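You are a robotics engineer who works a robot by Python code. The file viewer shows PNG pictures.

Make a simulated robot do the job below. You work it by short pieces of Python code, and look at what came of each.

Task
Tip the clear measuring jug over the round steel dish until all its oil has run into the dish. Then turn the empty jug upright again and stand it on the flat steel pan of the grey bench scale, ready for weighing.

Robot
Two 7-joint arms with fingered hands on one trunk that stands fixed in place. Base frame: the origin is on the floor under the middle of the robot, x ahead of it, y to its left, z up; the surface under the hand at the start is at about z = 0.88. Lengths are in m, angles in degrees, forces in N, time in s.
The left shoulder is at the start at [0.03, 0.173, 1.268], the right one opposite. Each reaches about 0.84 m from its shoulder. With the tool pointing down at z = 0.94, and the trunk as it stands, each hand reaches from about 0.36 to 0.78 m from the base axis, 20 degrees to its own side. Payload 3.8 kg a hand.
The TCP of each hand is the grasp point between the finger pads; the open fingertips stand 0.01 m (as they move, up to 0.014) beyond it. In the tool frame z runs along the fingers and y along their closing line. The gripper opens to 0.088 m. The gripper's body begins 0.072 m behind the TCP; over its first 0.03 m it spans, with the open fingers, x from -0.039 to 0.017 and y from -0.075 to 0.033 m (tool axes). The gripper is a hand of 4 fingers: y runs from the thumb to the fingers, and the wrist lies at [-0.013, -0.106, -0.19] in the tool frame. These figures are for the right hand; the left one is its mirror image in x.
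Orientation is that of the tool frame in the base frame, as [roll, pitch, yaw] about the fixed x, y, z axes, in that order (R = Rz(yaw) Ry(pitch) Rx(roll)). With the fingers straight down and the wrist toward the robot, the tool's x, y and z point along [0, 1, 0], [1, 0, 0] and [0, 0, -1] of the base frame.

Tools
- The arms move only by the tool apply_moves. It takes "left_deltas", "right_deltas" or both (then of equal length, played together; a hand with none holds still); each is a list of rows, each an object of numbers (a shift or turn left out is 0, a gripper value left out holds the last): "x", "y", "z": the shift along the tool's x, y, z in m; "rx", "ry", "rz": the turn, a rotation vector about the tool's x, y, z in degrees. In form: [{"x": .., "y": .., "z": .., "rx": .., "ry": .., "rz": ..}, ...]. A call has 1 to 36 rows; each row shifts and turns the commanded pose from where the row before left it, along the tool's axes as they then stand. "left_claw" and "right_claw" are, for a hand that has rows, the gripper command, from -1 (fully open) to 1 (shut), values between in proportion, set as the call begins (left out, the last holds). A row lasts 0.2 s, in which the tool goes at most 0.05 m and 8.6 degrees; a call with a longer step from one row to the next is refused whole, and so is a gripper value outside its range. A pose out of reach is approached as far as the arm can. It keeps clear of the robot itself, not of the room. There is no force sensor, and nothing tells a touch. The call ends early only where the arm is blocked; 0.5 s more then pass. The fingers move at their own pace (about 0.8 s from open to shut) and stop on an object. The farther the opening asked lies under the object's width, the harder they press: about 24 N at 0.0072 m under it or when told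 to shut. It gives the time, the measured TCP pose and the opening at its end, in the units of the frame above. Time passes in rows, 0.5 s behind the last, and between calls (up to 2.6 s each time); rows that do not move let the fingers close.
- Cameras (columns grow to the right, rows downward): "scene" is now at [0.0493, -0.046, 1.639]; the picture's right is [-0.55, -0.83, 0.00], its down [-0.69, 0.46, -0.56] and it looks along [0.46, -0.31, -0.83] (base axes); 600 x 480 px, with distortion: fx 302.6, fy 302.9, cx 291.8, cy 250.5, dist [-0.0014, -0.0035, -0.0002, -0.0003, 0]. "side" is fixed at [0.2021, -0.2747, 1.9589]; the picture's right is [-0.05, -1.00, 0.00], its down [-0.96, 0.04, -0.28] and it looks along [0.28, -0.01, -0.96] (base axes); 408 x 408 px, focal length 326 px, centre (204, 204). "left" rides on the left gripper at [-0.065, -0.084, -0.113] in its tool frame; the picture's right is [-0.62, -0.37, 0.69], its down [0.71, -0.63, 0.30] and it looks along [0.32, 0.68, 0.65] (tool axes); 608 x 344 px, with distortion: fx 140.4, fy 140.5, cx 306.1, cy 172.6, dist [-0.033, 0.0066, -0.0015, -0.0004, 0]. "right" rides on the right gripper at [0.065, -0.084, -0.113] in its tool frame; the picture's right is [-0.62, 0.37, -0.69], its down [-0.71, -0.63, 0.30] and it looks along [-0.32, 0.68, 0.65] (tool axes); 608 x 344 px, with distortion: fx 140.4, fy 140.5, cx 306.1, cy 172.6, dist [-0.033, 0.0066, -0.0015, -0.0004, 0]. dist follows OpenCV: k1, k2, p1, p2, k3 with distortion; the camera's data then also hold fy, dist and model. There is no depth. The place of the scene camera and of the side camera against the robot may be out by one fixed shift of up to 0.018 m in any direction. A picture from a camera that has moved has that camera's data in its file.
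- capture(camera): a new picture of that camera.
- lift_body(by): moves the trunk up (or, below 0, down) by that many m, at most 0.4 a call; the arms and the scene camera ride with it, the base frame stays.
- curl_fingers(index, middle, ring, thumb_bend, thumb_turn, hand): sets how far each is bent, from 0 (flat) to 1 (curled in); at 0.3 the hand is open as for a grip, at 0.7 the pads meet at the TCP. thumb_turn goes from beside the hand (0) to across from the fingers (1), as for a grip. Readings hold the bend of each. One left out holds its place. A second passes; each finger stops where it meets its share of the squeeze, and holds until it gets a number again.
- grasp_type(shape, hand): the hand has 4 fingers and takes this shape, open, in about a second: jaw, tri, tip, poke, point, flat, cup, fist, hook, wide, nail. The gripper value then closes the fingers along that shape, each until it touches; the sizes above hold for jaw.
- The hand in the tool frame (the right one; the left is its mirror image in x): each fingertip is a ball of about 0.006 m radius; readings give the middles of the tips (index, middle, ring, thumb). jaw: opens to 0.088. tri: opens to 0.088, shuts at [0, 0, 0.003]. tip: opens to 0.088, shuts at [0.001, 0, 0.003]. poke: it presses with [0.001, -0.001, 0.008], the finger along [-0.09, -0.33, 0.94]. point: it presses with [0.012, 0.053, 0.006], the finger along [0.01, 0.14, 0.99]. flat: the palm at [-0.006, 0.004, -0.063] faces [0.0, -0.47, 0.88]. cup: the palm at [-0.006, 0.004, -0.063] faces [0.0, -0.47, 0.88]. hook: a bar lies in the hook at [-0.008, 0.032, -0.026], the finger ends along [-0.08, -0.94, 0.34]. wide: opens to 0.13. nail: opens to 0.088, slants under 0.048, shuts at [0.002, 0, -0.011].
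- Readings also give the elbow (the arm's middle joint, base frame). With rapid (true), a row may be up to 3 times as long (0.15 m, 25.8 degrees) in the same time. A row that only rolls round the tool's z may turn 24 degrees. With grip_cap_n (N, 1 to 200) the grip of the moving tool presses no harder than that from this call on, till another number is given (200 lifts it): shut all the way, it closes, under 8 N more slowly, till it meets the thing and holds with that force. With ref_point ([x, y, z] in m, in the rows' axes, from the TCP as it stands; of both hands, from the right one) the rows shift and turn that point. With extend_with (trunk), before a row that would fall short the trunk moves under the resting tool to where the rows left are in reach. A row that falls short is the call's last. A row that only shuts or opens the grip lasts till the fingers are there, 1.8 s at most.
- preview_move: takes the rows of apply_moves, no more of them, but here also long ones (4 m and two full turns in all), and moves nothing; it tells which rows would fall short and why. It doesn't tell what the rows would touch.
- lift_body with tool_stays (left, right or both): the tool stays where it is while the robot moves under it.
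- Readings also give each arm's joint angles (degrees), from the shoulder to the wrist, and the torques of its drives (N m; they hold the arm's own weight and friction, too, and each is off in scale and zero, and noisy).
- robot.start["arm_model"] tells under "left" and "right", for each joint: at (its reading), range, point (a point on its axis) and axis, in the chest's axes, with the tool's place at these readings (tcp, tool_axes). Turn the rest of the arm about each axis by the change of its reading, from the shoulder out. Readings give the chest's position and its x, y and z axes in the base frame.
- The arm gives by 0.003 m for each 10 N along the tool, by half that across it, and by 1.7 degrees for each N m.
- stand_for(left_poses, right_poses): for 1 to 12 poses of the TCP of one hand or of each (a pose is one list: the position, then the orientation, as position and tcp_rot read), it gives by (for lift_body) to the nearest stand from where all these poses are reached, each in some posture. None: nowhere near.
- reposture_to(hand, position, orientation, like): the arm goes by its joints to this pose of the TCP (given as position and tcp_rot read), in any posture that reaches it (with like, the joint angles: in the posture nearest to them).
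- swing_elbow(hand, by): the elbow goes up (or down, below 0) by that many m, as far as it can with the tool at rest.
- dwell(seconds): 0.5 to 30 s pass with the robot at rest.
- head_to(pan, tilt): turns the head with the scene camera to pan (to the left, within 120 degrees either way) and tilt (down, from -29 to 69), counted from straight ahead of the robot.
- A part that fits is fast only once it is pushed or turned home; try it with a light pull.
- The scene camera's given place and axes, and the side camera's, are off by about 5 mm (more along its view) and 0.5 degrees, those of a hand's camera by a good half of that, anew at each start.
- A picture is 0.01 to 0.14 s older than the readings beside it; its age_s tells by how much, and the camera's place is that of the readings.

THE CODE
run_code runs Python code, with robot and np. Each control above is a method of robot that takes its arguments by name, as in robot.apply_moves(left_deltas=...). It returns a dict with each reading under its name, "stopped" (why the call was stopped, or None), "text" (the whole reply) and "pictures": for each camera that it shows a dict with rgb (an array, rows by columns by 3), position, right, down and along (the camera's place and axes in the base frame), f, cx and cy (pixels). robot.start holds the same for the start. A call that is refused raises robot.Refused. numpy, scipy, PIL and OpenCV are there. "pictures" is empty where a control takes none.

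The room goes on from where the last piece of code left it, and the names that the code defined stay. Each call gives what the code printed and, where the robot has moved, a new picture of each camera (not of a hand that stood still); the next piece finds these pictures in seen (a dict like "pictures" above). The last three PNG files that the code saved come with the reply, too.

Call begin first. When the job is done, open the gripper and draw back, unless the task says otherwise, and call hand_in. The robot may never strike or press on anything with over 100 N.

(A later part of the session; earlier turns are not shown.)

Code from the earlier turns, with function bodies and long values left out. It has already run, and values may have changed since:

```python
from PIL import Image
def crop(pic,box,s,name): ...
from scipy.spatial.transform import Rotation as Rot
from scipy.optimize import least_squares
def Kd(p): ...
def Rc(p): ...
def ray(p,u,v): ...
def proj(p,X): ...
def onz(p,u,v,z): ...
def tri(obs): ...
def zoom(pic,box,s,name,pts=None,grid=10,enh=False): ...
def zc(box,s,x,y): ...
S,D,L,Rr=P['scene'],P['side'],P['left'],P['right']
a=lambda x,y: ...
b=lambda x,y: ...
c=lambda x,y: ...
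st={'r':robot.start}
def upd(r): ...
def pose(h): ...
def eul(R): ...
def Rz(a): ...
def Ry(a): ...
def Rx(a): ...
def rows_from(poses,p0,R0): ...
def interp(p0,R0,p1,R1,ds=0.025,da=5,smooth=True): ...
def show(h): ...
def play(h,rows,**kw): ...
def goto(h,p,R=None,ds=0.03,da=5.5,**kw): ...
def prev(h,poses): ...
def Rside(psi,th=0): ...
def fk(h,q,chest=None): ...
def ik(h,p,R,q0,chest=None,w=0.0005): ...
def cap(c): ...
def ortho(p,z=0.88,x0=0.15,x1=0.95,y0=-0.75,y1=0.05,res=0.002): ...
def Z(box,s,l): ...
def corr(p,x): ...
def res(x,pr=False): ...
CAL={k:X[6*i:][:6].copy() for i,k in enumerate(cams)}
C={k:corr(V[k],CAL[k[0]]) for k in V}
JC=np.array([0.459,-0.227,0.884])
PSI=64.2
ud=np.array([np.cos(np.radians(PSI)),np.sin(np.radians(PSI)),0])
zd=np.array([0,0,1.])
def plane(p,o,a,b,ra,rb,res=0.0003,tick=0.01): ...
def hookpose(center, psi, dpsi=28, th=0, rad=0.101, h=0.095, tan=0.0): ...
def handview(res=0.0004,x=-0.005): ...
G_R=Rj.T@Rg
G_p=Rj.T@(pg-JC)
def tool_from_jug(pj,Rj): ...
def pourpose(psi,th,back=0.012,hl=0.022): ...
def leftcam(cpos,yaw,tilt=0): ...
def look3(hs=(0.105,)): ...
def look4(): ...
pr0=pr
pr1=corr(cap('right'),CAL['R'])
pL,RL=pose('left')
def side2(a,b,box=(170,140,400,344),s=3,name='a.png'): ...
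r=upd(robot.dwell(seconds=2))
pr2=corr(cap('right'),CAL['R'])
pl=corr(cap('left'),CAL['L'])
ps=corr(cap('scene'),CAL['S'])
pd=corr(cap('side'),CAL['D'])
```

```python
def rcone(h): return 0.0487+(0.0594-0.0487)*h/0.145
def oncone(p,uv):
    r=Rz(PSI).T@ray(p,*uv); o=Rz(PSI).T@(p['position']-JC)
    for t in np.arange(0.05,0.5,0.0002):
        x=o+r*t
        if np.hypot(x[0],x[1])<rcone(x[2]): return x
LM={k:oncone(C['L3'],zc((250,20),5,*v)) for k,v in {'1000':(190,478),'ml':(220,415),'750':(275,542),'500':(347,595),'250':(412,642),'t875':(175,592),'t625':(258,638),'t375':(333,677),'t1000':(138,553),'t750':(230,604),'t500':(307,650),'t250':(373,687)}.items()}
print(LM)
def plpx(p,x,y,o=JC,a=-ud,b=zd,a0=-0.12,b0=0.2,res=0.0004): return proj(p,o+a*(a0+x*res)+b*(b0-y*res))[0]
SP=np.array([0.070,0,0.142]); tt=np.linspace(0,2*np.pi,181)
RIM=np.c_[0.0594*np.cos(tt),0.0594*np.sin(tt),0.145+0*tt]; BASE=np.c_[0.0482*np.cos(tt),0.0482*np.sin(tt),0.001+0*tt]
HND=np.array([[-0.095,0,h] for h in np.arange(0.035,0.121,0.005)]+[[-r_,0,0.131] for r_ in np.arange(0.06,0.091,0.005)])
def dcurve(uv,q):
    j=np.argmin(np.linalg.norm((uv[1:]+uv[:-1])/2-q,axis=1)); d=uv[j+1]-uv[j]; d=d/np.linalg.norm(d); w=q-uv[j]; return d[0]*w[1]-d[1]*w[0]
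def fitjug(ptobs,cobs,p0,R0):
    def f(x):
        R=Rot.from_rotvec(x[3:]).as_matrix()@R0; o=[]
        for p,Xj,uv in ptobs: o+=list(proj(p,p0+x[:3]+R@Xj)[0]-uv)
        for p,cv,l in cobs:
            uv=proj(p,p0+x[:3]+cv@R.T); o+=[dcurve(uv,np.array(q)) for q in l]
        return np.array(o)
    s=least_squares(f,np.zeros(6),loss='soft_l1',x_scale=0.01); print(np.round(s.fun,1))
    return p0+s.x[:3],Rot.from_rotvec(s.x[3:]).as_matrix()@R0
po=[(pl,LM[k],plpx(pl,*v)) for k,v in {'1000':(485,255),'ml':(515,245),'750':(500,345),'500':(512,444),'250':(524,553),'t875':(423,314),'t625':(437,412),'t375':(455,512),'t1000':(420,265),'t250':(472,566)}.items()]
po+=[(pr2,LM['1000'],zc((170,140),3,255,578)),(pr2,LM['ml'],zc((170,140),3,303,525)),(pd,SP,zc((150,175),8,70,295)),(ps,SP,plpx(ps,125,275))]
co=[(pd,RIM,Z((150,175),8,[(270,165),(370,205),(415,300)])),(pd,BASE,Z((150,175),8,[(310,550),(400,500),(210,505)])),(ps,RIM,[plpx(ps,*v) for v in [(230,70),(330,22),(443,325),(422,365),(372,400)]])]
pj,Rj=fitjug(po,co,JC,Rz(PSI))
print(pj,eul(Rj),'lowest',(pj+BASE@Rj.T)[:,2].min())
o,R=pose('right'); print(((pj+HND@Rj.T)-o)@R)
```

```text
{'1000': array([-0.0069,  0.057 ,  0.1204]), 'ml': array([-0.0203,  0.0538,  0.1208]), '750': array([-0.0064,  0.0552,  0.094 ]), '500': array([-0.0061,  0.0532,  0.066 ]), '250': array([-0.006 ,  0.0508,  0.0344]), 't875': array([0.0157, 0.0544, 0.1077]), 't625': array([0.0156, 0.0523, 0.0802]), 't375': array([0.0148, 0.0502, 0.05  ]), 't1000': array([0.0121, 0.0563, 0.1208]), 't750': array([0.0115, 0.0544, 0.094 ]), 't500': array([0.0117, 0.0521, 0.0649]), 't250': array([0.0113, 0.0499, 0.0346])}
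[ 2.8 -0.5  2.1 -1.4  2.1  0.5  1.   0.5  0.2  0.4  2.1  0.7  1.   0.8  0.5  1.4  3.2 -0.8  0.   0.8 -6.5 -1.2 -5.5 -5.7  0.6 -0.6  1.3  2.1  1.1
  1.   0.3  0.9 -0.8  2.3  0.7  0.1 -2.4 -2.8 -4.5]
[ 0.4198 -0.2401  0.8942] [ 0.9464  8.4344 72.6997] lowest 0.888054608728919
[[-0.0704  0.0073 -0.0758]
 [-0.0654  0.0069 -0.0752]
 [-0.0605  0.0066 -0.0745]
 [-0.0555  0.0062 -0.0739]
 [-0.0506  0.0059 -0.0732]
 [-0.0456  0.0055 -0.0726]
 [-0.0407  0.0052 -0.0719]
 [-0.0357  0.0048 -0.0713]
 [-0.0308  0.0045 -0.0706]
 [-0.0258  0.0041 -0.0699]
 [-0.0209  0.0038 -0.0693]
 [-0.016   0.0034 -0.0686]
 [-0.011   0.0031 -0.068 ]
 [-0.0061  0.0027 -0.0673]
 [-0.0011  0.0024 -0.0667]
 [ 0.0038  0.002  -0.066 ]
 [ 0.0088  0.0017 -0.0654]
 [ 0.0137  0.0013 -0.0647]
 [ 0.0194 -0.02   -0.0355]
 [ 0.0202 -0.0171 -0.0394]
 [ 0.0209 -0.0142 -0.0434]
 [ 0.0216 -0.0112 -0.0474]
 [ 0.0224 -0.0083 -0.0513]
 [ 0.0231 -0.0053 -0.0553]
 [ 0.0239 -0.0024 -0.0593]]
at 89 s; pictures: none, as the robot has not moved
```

```python
def model(pj,Rj): return pj+np.vstack([RIM[::5],BASE[::5],HND,SP[None],np.array(list(LM.values()))])@Rj.T
M=model(pj,Rj)
zoom(pl,(270,70,400,190),8,'a.png',pts=M,enh=True)
zoom(pr2,(150,140,420,344),4,'b.png',pts=M,enh=True)
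zoom(ps,(225,200,335,305),9,'c.png',pts=M,enh=True)
```

```text
at 89 s; pictures: a.png, b.png, c.png
```

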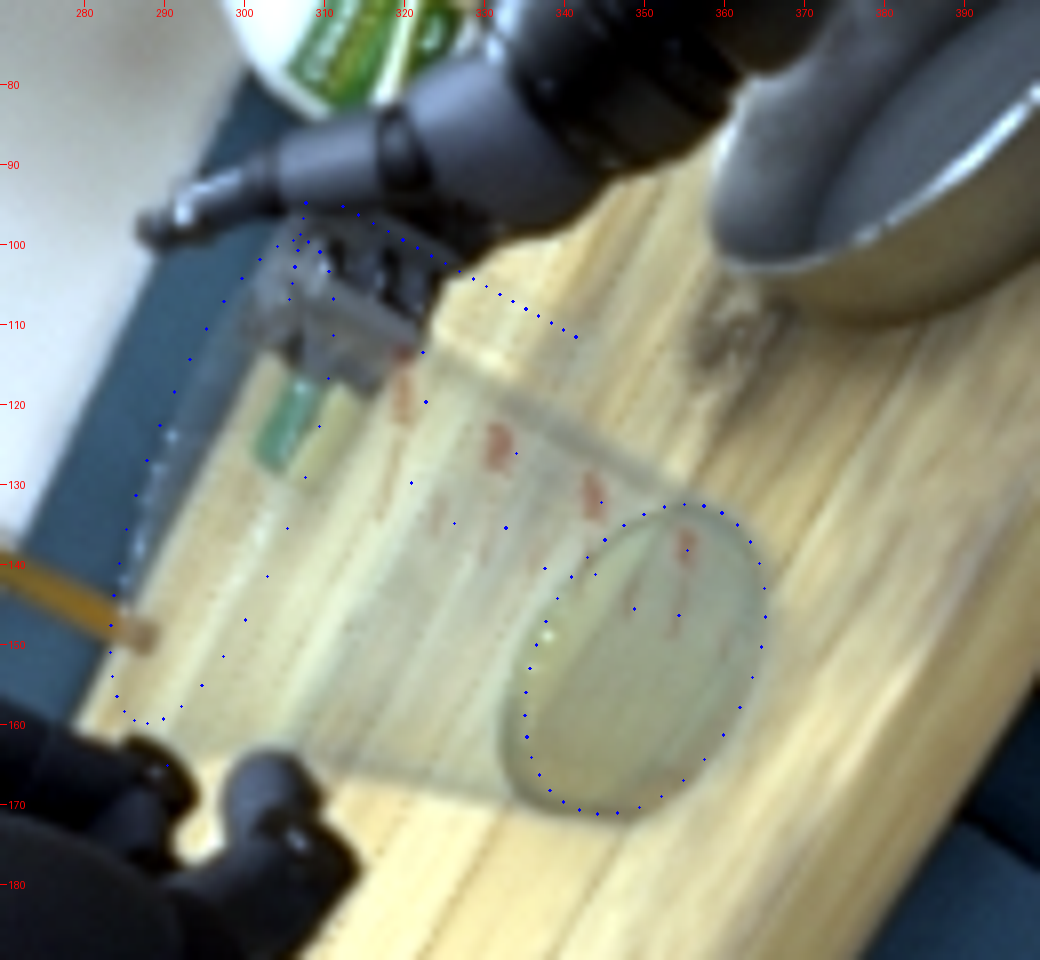

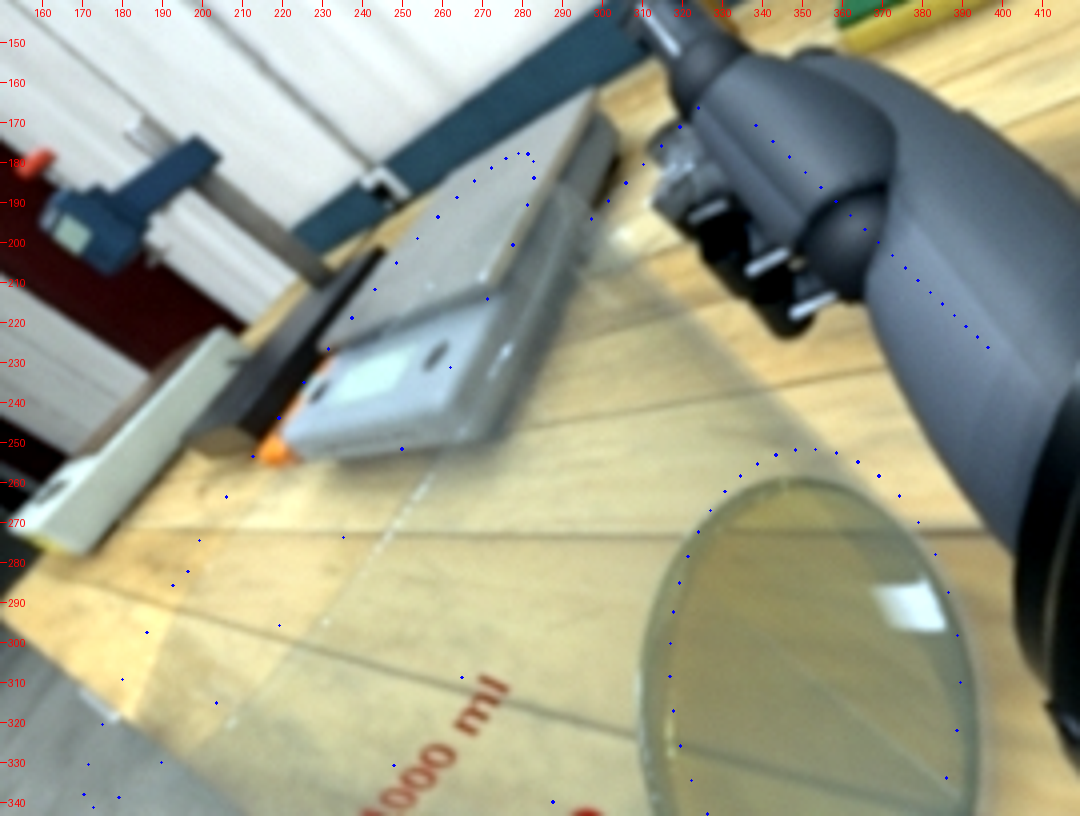

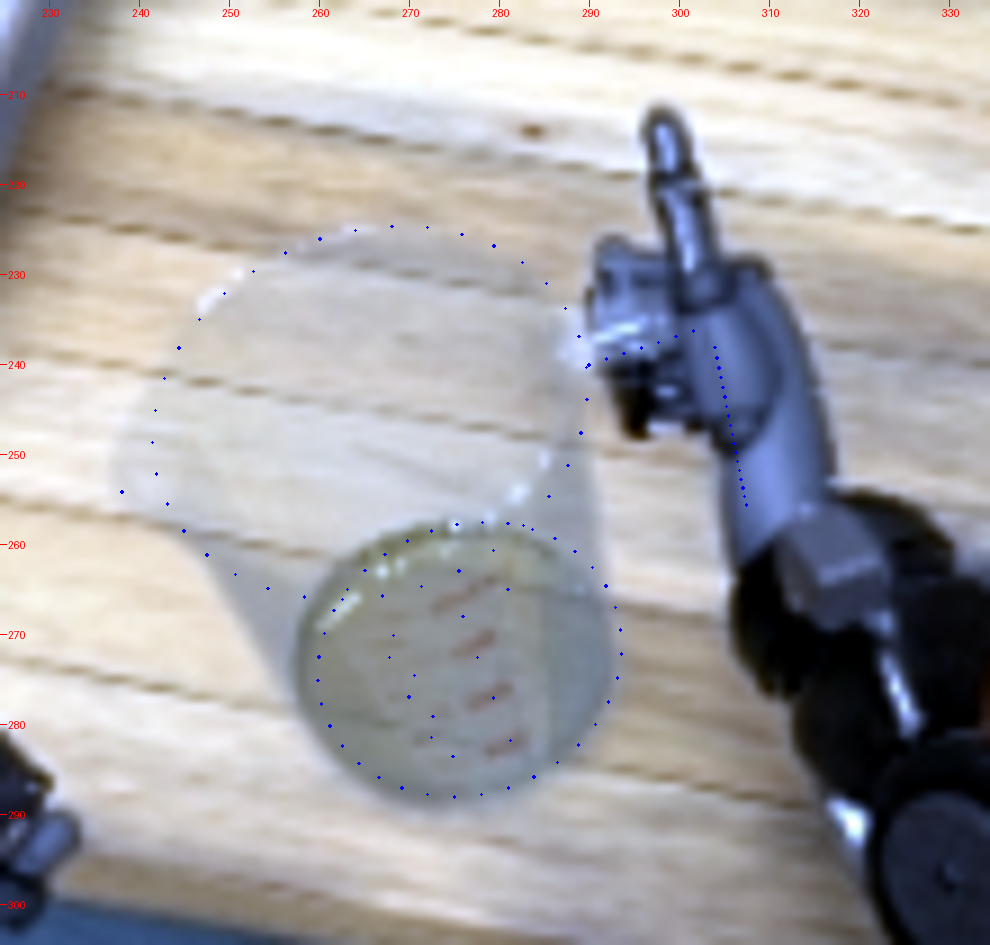

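```python
M0=model(JC,Rz(PSI))
zoom(pr0,(150,140,420,344),4,'a.png',pts=M0,enh=True)
zoom(C['L3'],(240,20,380,190),6,'b.png',pts=M0,enh=True)
co2=co+[(pr2,RIM,Z((150,140),4,[(505,350),(420,490),(325,622),(230,722),(560,190)])),(pl,RIM,Z((270,70),8,[(172,437),(135,560)]))]
pj,Rj=fitjug(po,co2,pj,Rj); pj,Rj=fitjug(po,co2,pj,Rj)
print(pj,eul(Rj),'lowest',(pj+BASE@Rj.T)[:,2].min())
print((((pj+HND@Rj.T)-o)@R)[[0,10,17,24]])
```

```text
[ 4.1 -0.3  3.7 -1.2  3.1  1.2  1.9  1.8  0.9  2.1  2.7  0.9  1.4  1.6  0.8  2.7  4.  -0.8  0.4  2.5 -1.5 -0.2  0.3 -3.7  1.5 -0.8  2.2  1.2  1.5
  0.8 -0.7  1.  -0.1  1.6  1.3  0.6 -3.9 -4.1 -5.4  0.9  0.7  1.1 -0.1 -0.5 -0.5 -1. ]
[ 4.1 -0.3  3.7 -1.2  3.1  1.2  1.9  1.8  0.9  2.1  2.7  0.9  1.4  1.6  0.8  2.7  4.  -0.8  0.4  2.5 -1.5 -0.2  0.3 -3.7  1.5 -0.8  2.2  1.2  1.5
  0.8 -0.7  1.  -0.1  1.6  1.3  0.6 -3.9 -4.1 -5.4  0.9  0.7  1.1 -0.1 -0.5 -0.5 -1. ]
[ 0.421  -0.2368  0.8917] [ 0.7645  5.9114 71.8048] lowest 0.8876417296551589
[[-0.0768  0.0053 -0.0756]
 [-0.0271  0.003  -0.0708]
 [ 0.0077  0.0015 -0.0675]
 [ 0.0181 -0.0019 -0.0624]]
at 89 s; pictures: a.png, b.png
```

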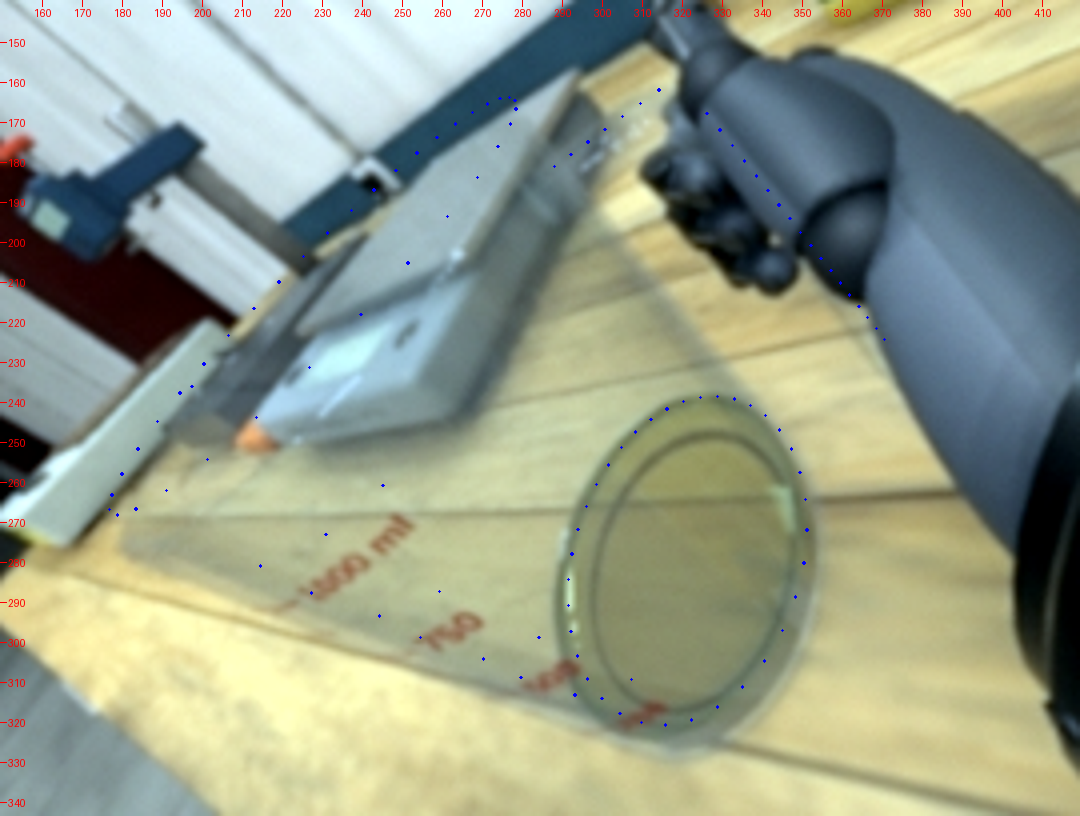

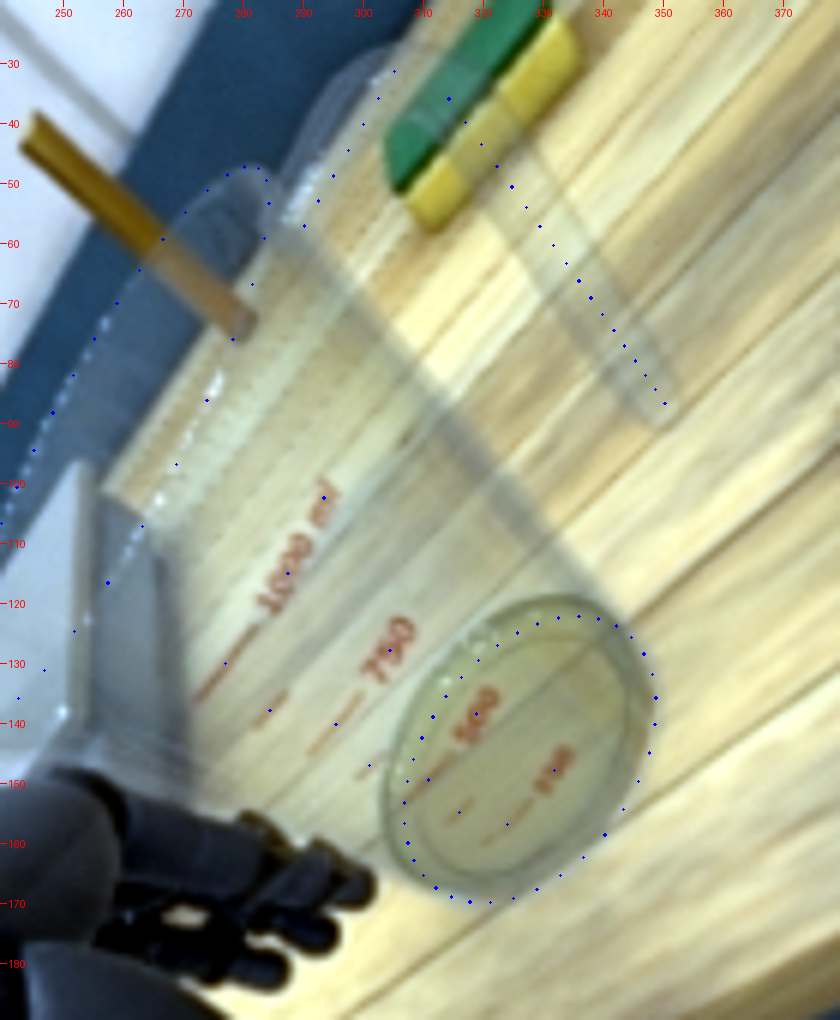

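```python
p_,R_=pose('right')
goto('right',p_+zd*0.02,ds=0.005)
print(st['r']['right_fingertips'])
pr3=corr(cap('right'),CAL['R'])
r=upd(robot.dwell(seconds=8)); print(r['right_fingertips'])
pr4=corr(cap('right'),CAL['R']); side2(pr2,pr3); side2(pr3,pr4,name='b.png')
```

```text
t 90.8 right [0.4512, -0.2736, 1.0345] [-138.6, -89.8, -5.1] w 0.0 q [50.2, 63.8, 5.2, 126.3, -47.1, -93.6, 59.5] elb [0.2269, -0.4288, 1.2902] stop None
[[0.0068, -0.0011, -0.0505], [-0.0093, -0.002, -0.0566], [-0.0232, -0.0038, -0.0593], [0.0432, 0.0394, -0.0348]]
[[0.0068, -0.0011, -0.0505], [-0.0093, -0.002, -0.0566], [-0.0232, -0.0038, -0.0593], [0.0432, 0.0394, -0.0348]]
at 99 s; pictures: scene, right, side, a.png, t.png, b.png
```

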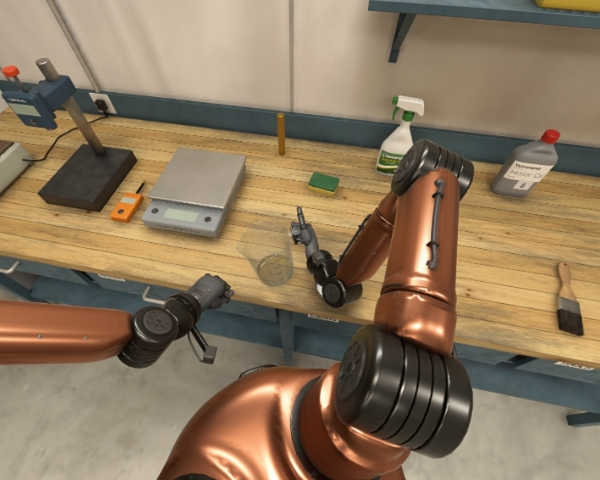

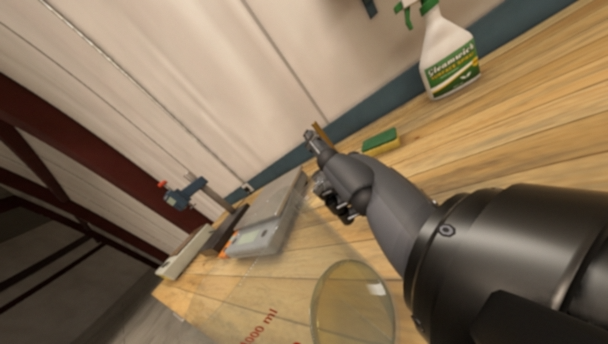

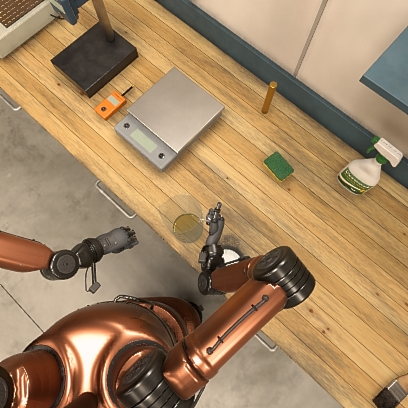

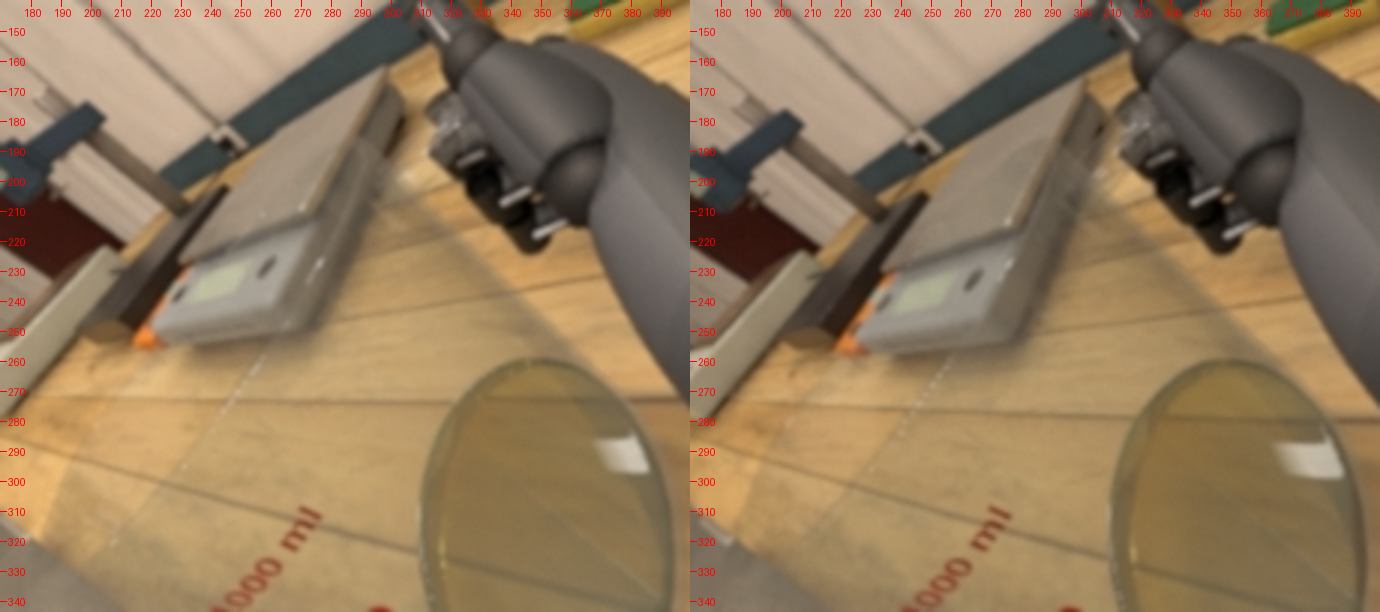

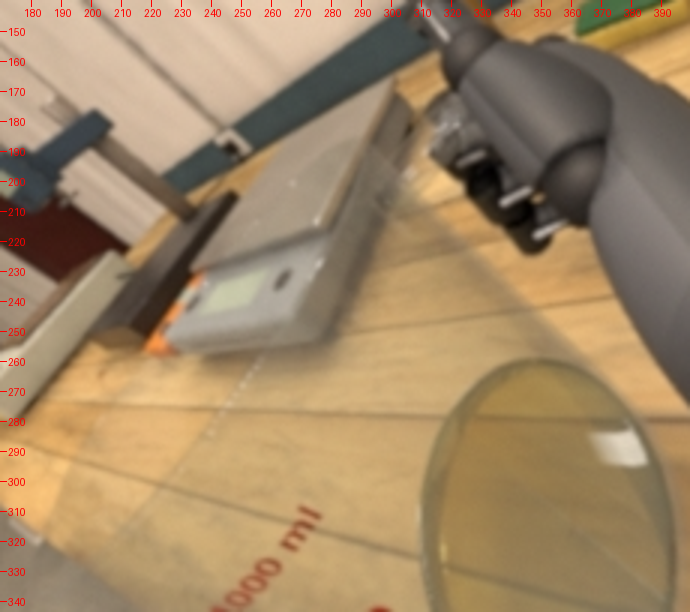

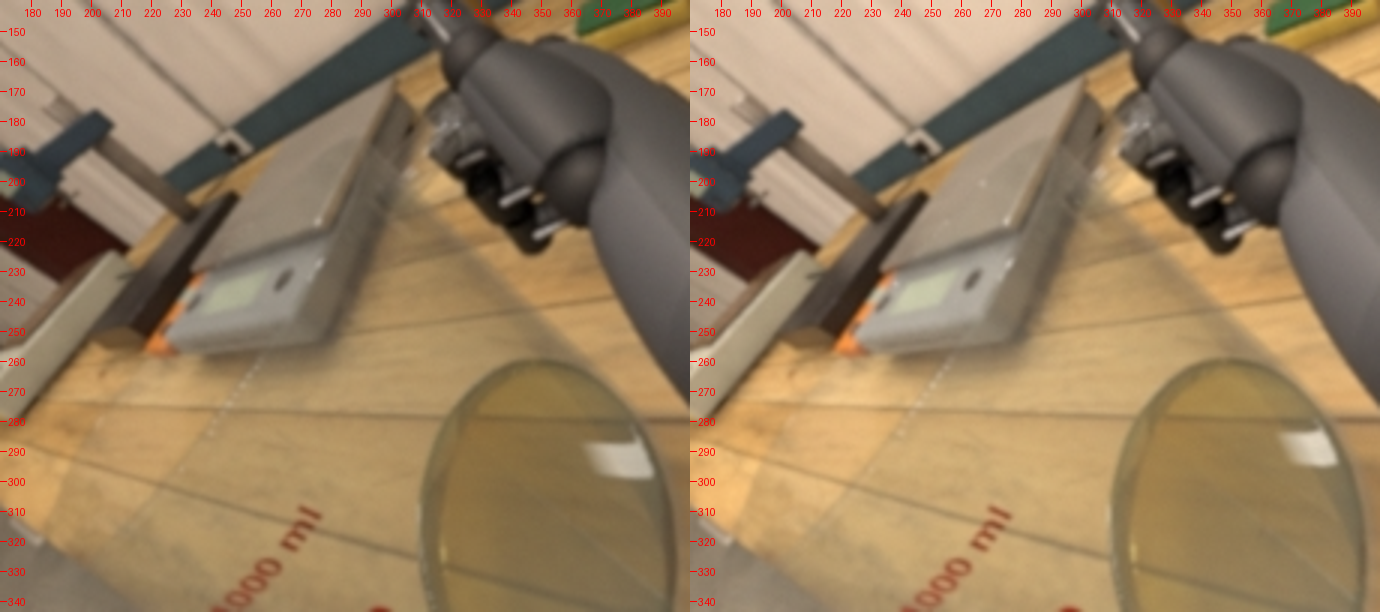

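```python
def zoomi(pic,box,s,pts=None,enh=False,grid=10):
    import io
    f=io.BytesIO(); f.name='x.png'
    zoom(pic,box,s,f,pts=pts,enh=enh,grid=grid); f.seek(0); return np.array(Image.open(f))
def side2(a,b,box=(170,140,400,344),s=3,name='a.png'):
    Image.fromarray(np.hstack([zoomi(a,box,s),zoomi(b,box,s)])).save(name)
o0=np.array(robot.start['right_position']);R00=Rot.from_euler('xyz',robot.start['right_tcp_rot'],degrees=True).as_matrix()
tips=o0+np.array(robot.start['right_fingertips'])@R00.T
print((Rr['position']-o0)@R00)
Image.fromarray(np.hstack([zoomi(Rr,(255,150,345,270),7,pts=tips),zoomi(C['R0'],(255,150,345,270),7,pts=tips)])).save('a.png')
o0=np.array(robot.start['left_position']);R00=Rot.from_euler('xyz',robot.start['left_tcp_rot'],degrees=True).as_matrix()
tips=o0+np.array(robot.start['left_fingertips'])@R00.T
print((L['position']-o0)@R00)
Image.fromarray(np.hstack([zoomi(L,(265,150,355,270),7,pts=tips),zoomi(C['L0'],(265,150,355,270),7,pts=tips)])).save('b.png')
```

```text
[ 0.0659 -0.0841 -0.1129]
[-0.0664 -0.0858 -0.1148]
at 99 s; pictures: a.png, b.png
```

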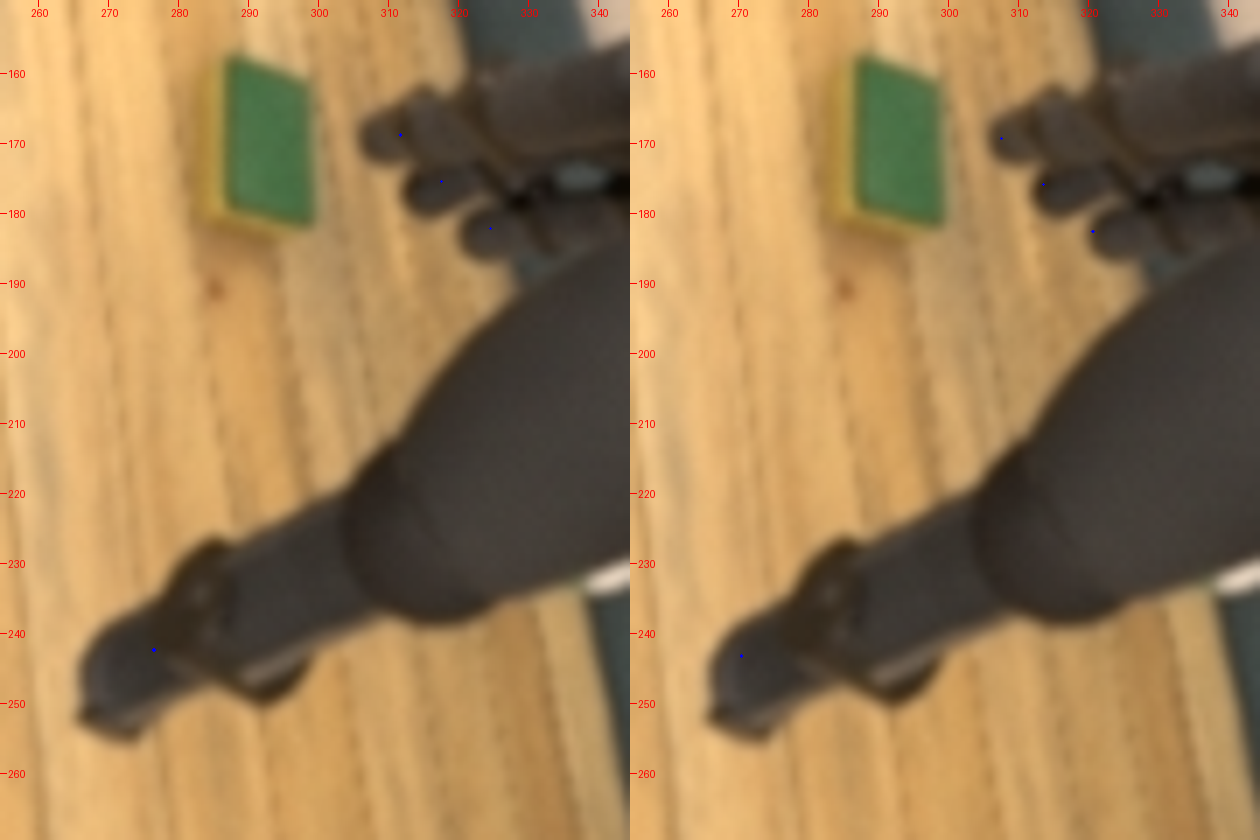

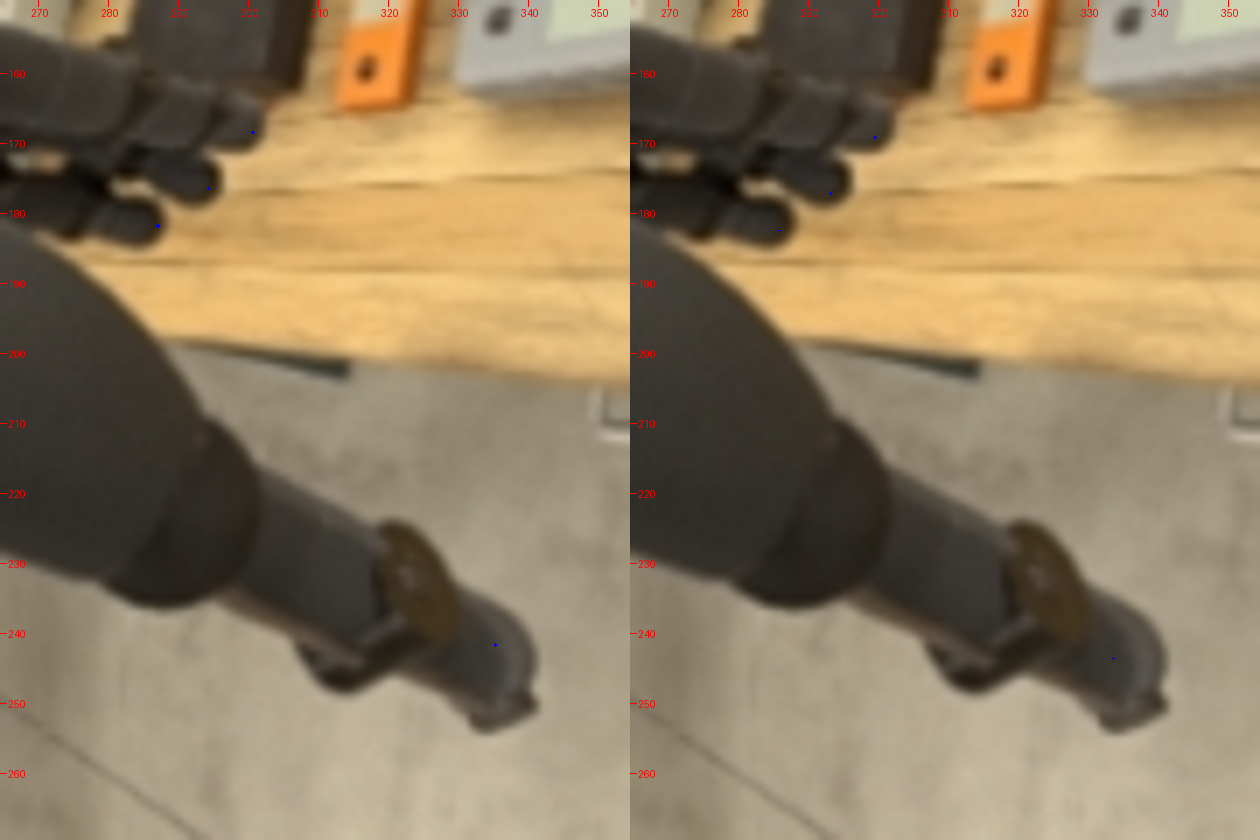

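```python
CAL['R']=np.r_[0.0025,-0.002,0,0,0.002,0]
# in-hand estimate from the earlier fit (tool pose then: o,R)
def setG(pj,Rj,o,R):
    global G_R,G_p
    G_R=Rj.T@R; G_p=Rj.T@(o-pj)
def jug_now():
    o,R=pose('right'); Rj=R@G_R.T; return o-Rj@G_p,Rj
U,_,Vt=np.linalg.svd(Rj); Rj=U@Vt
setG(pj,Rj,o,R)
print(jug_now()[0],eul(jug_now()[1]))
goto('right',*tool_from_jug(np.array([0.44,-0.30,0.95]),Rz(75)),ds=0.012,da=2)
p_,R_=leftcam((0.235,-0.10,1.12),-45,10); print(p_)
goto('left',p_,R_)
def allcams():
    return [corr(cap(c),CAL[k]) for c,k in (('left','L'),('right','R'),('scene','S'),('side','D'))]
pl,pr,ps,pd=allcams()
def autobox(p,M,m=10):
    uv=proj(p,M); H,W=p['rgb'].shape[:2]
    return (int(max(0,uv[:,0].min()-m)),int(max(0,uv[:,1].min()-m)),int(min(W,uv[:,0].max()+m)),int(min(H,uv[:,1].max()+m)))
M=model(*jug_now())
BX={}
for nm,p,s_ in (('a',pl,7),('b',ps,9),('c',pd,12)):
    BX[nm]=autobox(p,M); print(BX[nm]); zoom(p,BX[nm],s_,nm+'.png',pts=M,enh=True)
```

```text
[ 0.4204 -0.2359  0.913 ] [ 1.2659  5.9124 71.9565]
t 101.4 right [0.4662, -0.3478, 1.0676] [-22.2, -84.0, -118.3] w 0.0 q [54.7, 55.7, 4.0, 118.1, -55.9, -85.7, 78.4] elb [0.196, -0.4463, 1.3311] stop None
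[ 0.3573 -0.1196  1.0267]
t 102.8 left [0.356, -0.1197, 1.0286] [171.2, -4.2, 45.5] w 0.0231 q [-4.6, 60.0, 31.7, 133.3, 29.2, -52.0, -66.7] elb [0.3225, 0.1795, 1.4118] stop None
(249, 35, 361, 156)
(251, 183, 336, 271)
(174, 174, 251, 242)
at 103 s; pictures: scene, right, left, side, a.png, b.png, c.png
```

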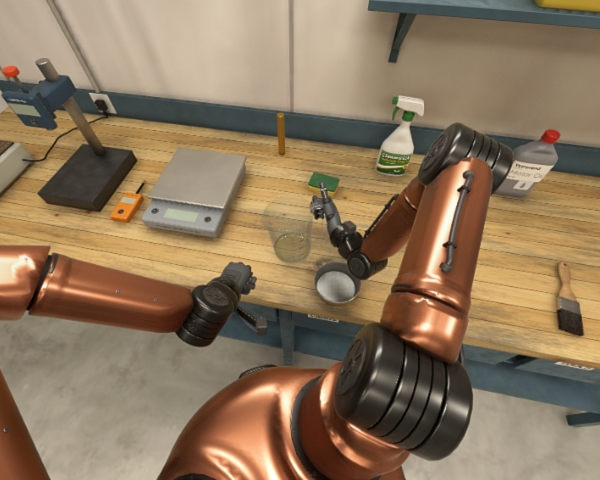

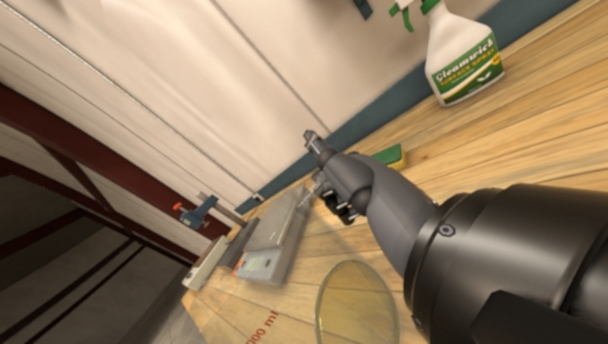

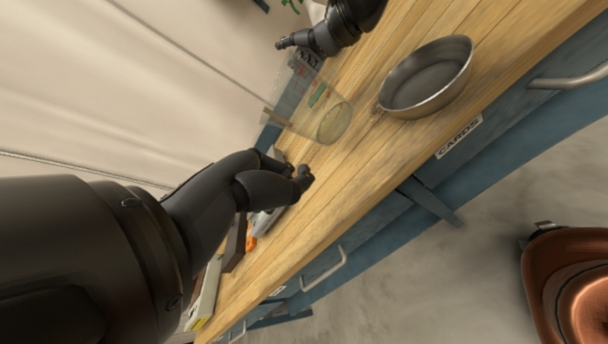

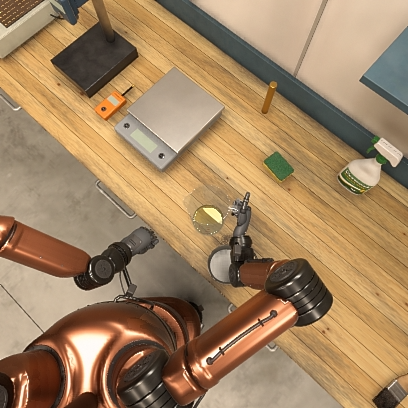

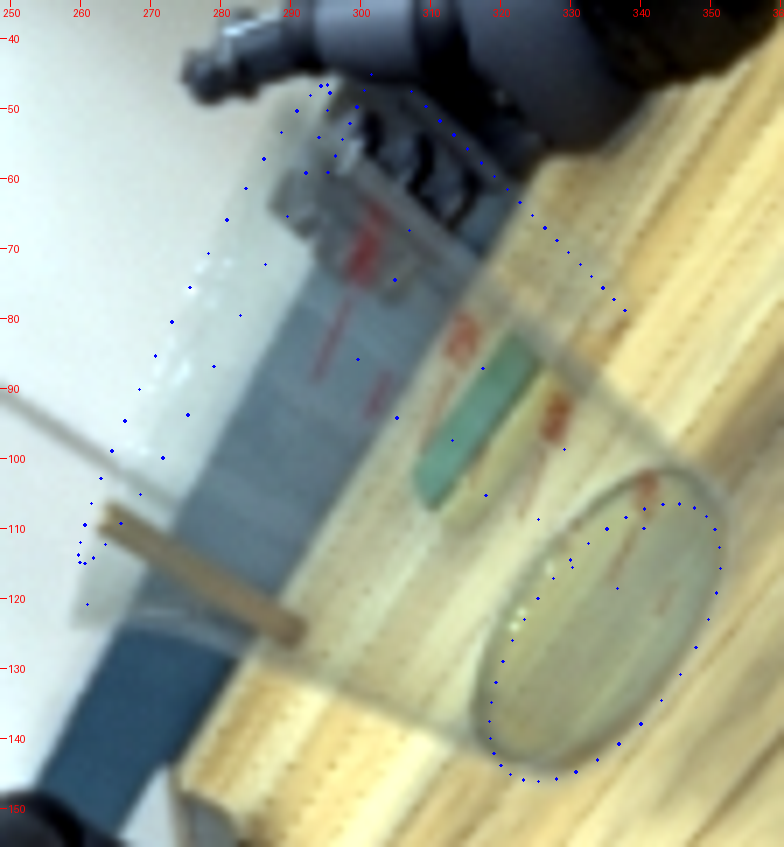

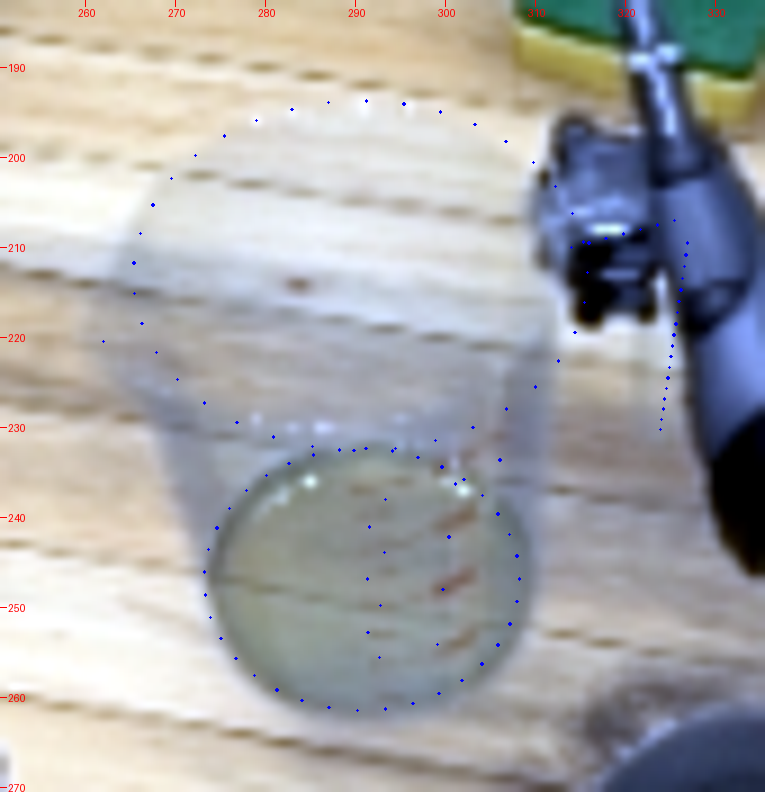

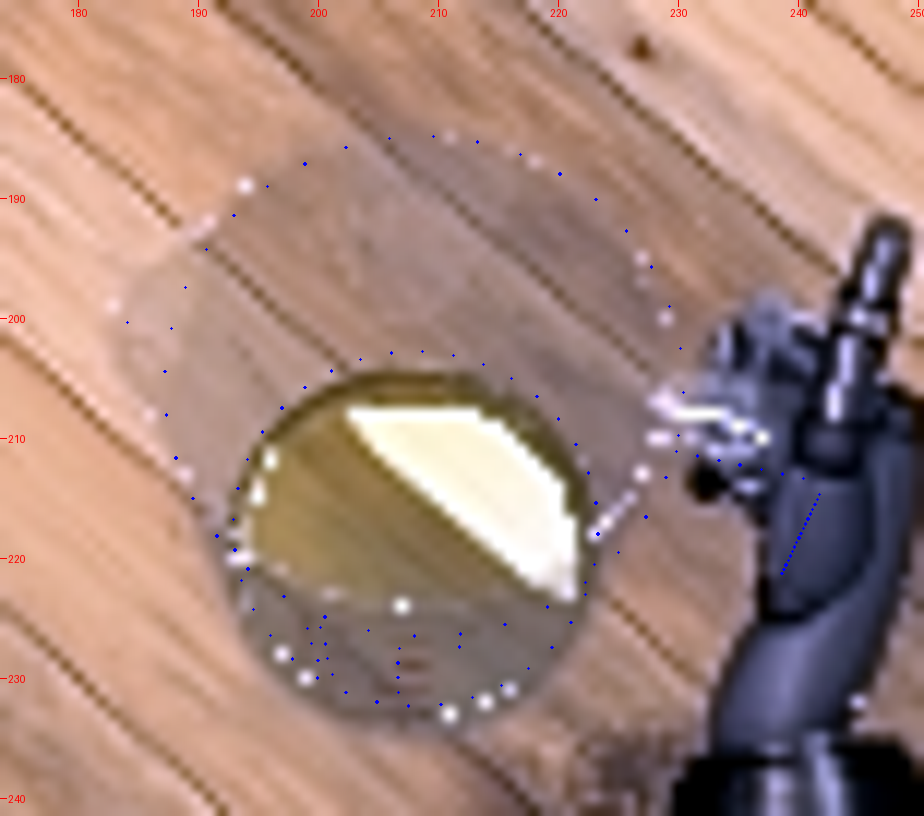

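```python
A_=lambda x,y:zc(BX['a'],7,x,y); B_=lambda x,y:zc(BX['b'],9,x,y); C_=lambda x,y:zc(BX['c'],12,x,y)
SP=np.array([0.072,0,0.143])
po=[(pl,LM[k],A_(*v)) for k,v in {'1000':(364,255),'750':(462,340),'500':(557,416),'250':(646,490),'t875':(380,395),'t1000':(332,338),'t750':(436,412),'t250':(628,560)}.items()]
po+=[(pl,SP,A_(72,622)),(pd,SP,C_(108,320)),(ps,SP,B_(82,328))]
po+=[(ps,LM[k],B_(*v)) for k,v in {'750':(455,520),'500':(455,580),'250':(455,643)}.items()]
co=[(pd,RIM,[C_(*v) for v in [(450,135),(535,160),(642,257),(666,318),(642,473),(605,522),(402,605),(330,593),(240,555)]]),
(pd,BASE,[C_(*v) for v in [(400,733),(300,700),(530,690)]]),
(ps,RIM,[B_(*v) for v in [(256,120),(365,105),(405,102),(322,427),(257,418),(402,418)]]),
(ps,BASE,[B_(*v) for v in [(370,720),(260,680),(490,680)]]),
(pl,RIM,[A_(*v) for v in [(202,275),(178,322),(180,375),(320,75)]]),
(pl,BASE,[A_(*v) for v in [(715,600),(650,705),(570,762)]])]
pj,Rj=jug_now()
for i in range(2): pj,Rj=fitjug(po,co,pj,Rj)
print(pj,eul(Rj))
o,R=pose('right'); print((((pj+HND@Rj.T)-o)@R)[[0,10,17,24]])
setG(pj,Rj,o,R); print(G_p,eul(G_R))
prA=pr
p0=np.array([0.44,-0.33,0.96])
goto('right',*tool_from_jug(p0,Rz(85)@Ry(35)),ds=0.012,da=3)
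print(st['r']['right_fingertips'])
prB=corr(cap('right'),CAL['R']); side2(prA,prB)
```

```text
[ 0.1  0.3  0.2  0.  -0.3  0.3  0.1  0.7 -0.5 -0.1 -0.  -0.1 -0.   0.2 -0.7 -0.3  0.9 -0.3  0.  -0.1  0.5  1.9  0.1  0.1  0.1  0.1  0.1  0.  -0.6
 -0.5 -0.4 -0.4 -0.7 -0.8 -0.5 -0.4  0.5 -0.1  0.4 -0.6 -0.1 -0.5  0.2 -0.1 -0.  -0.3 -0.2 -0.3 -0.2 -0.7 -0.2  0.4  4.3 -0.5 -0.7 -1.1]
[ 0.1  0.3  0.2  0.  -0.3  0.3  0.1  0.7 -0.5 -0.1 -0.  -0.1 -0.   0.2 -0.7 -0.3  0.9 -0.3  0.  -0.1  0.5  1.9  0.1  0.1  0.1  0.1  0.1  0.  -0.6
 -0.5 -0.4 -0.4 -0.7 -0.8 -0.5 -0.4  0.5 -0.1  0.4 -0.6 -0.1 -0.5  0.2 -0.1 -0.  -0.3 -0.2 -0.3 -0.2 -0.7 -0.2  0.4  4.3 -0.5 -0.7 -1.1]
[ 0.4312 -0.3014  0.951 ] [ 4.6146  1.8853 77.8247]
[[-0.0715  0.0047 -0.0767]
 [-0.0222  0.0048 -0.0681]
 [ 0.0122  0.005  -0.0621]
 [ 0.0224  0.0019 -0.0563]]
[-0.0421 -0.0351  0.1186] [  1.1829 -80.1079 140.7738]
t 106.5 right [0.4786, -0.2999, 1.0817] [130.2, -62.1, 98.5] w 0.0 q [43.5, 48.2, -2.4, 122.4, -56.3, -80.8, 51.4] elb [0.221, -0.4114, 1.3845] stop None
[[0.0066, -0.0013, -0.0513], [-0.0093, -0.002, -0.0566], [-0.022, -0.0042, -0.0598], [0.0432, 0.0394, -0.0348]]
at 107 s; pictures: scene, right, side, a.png
```

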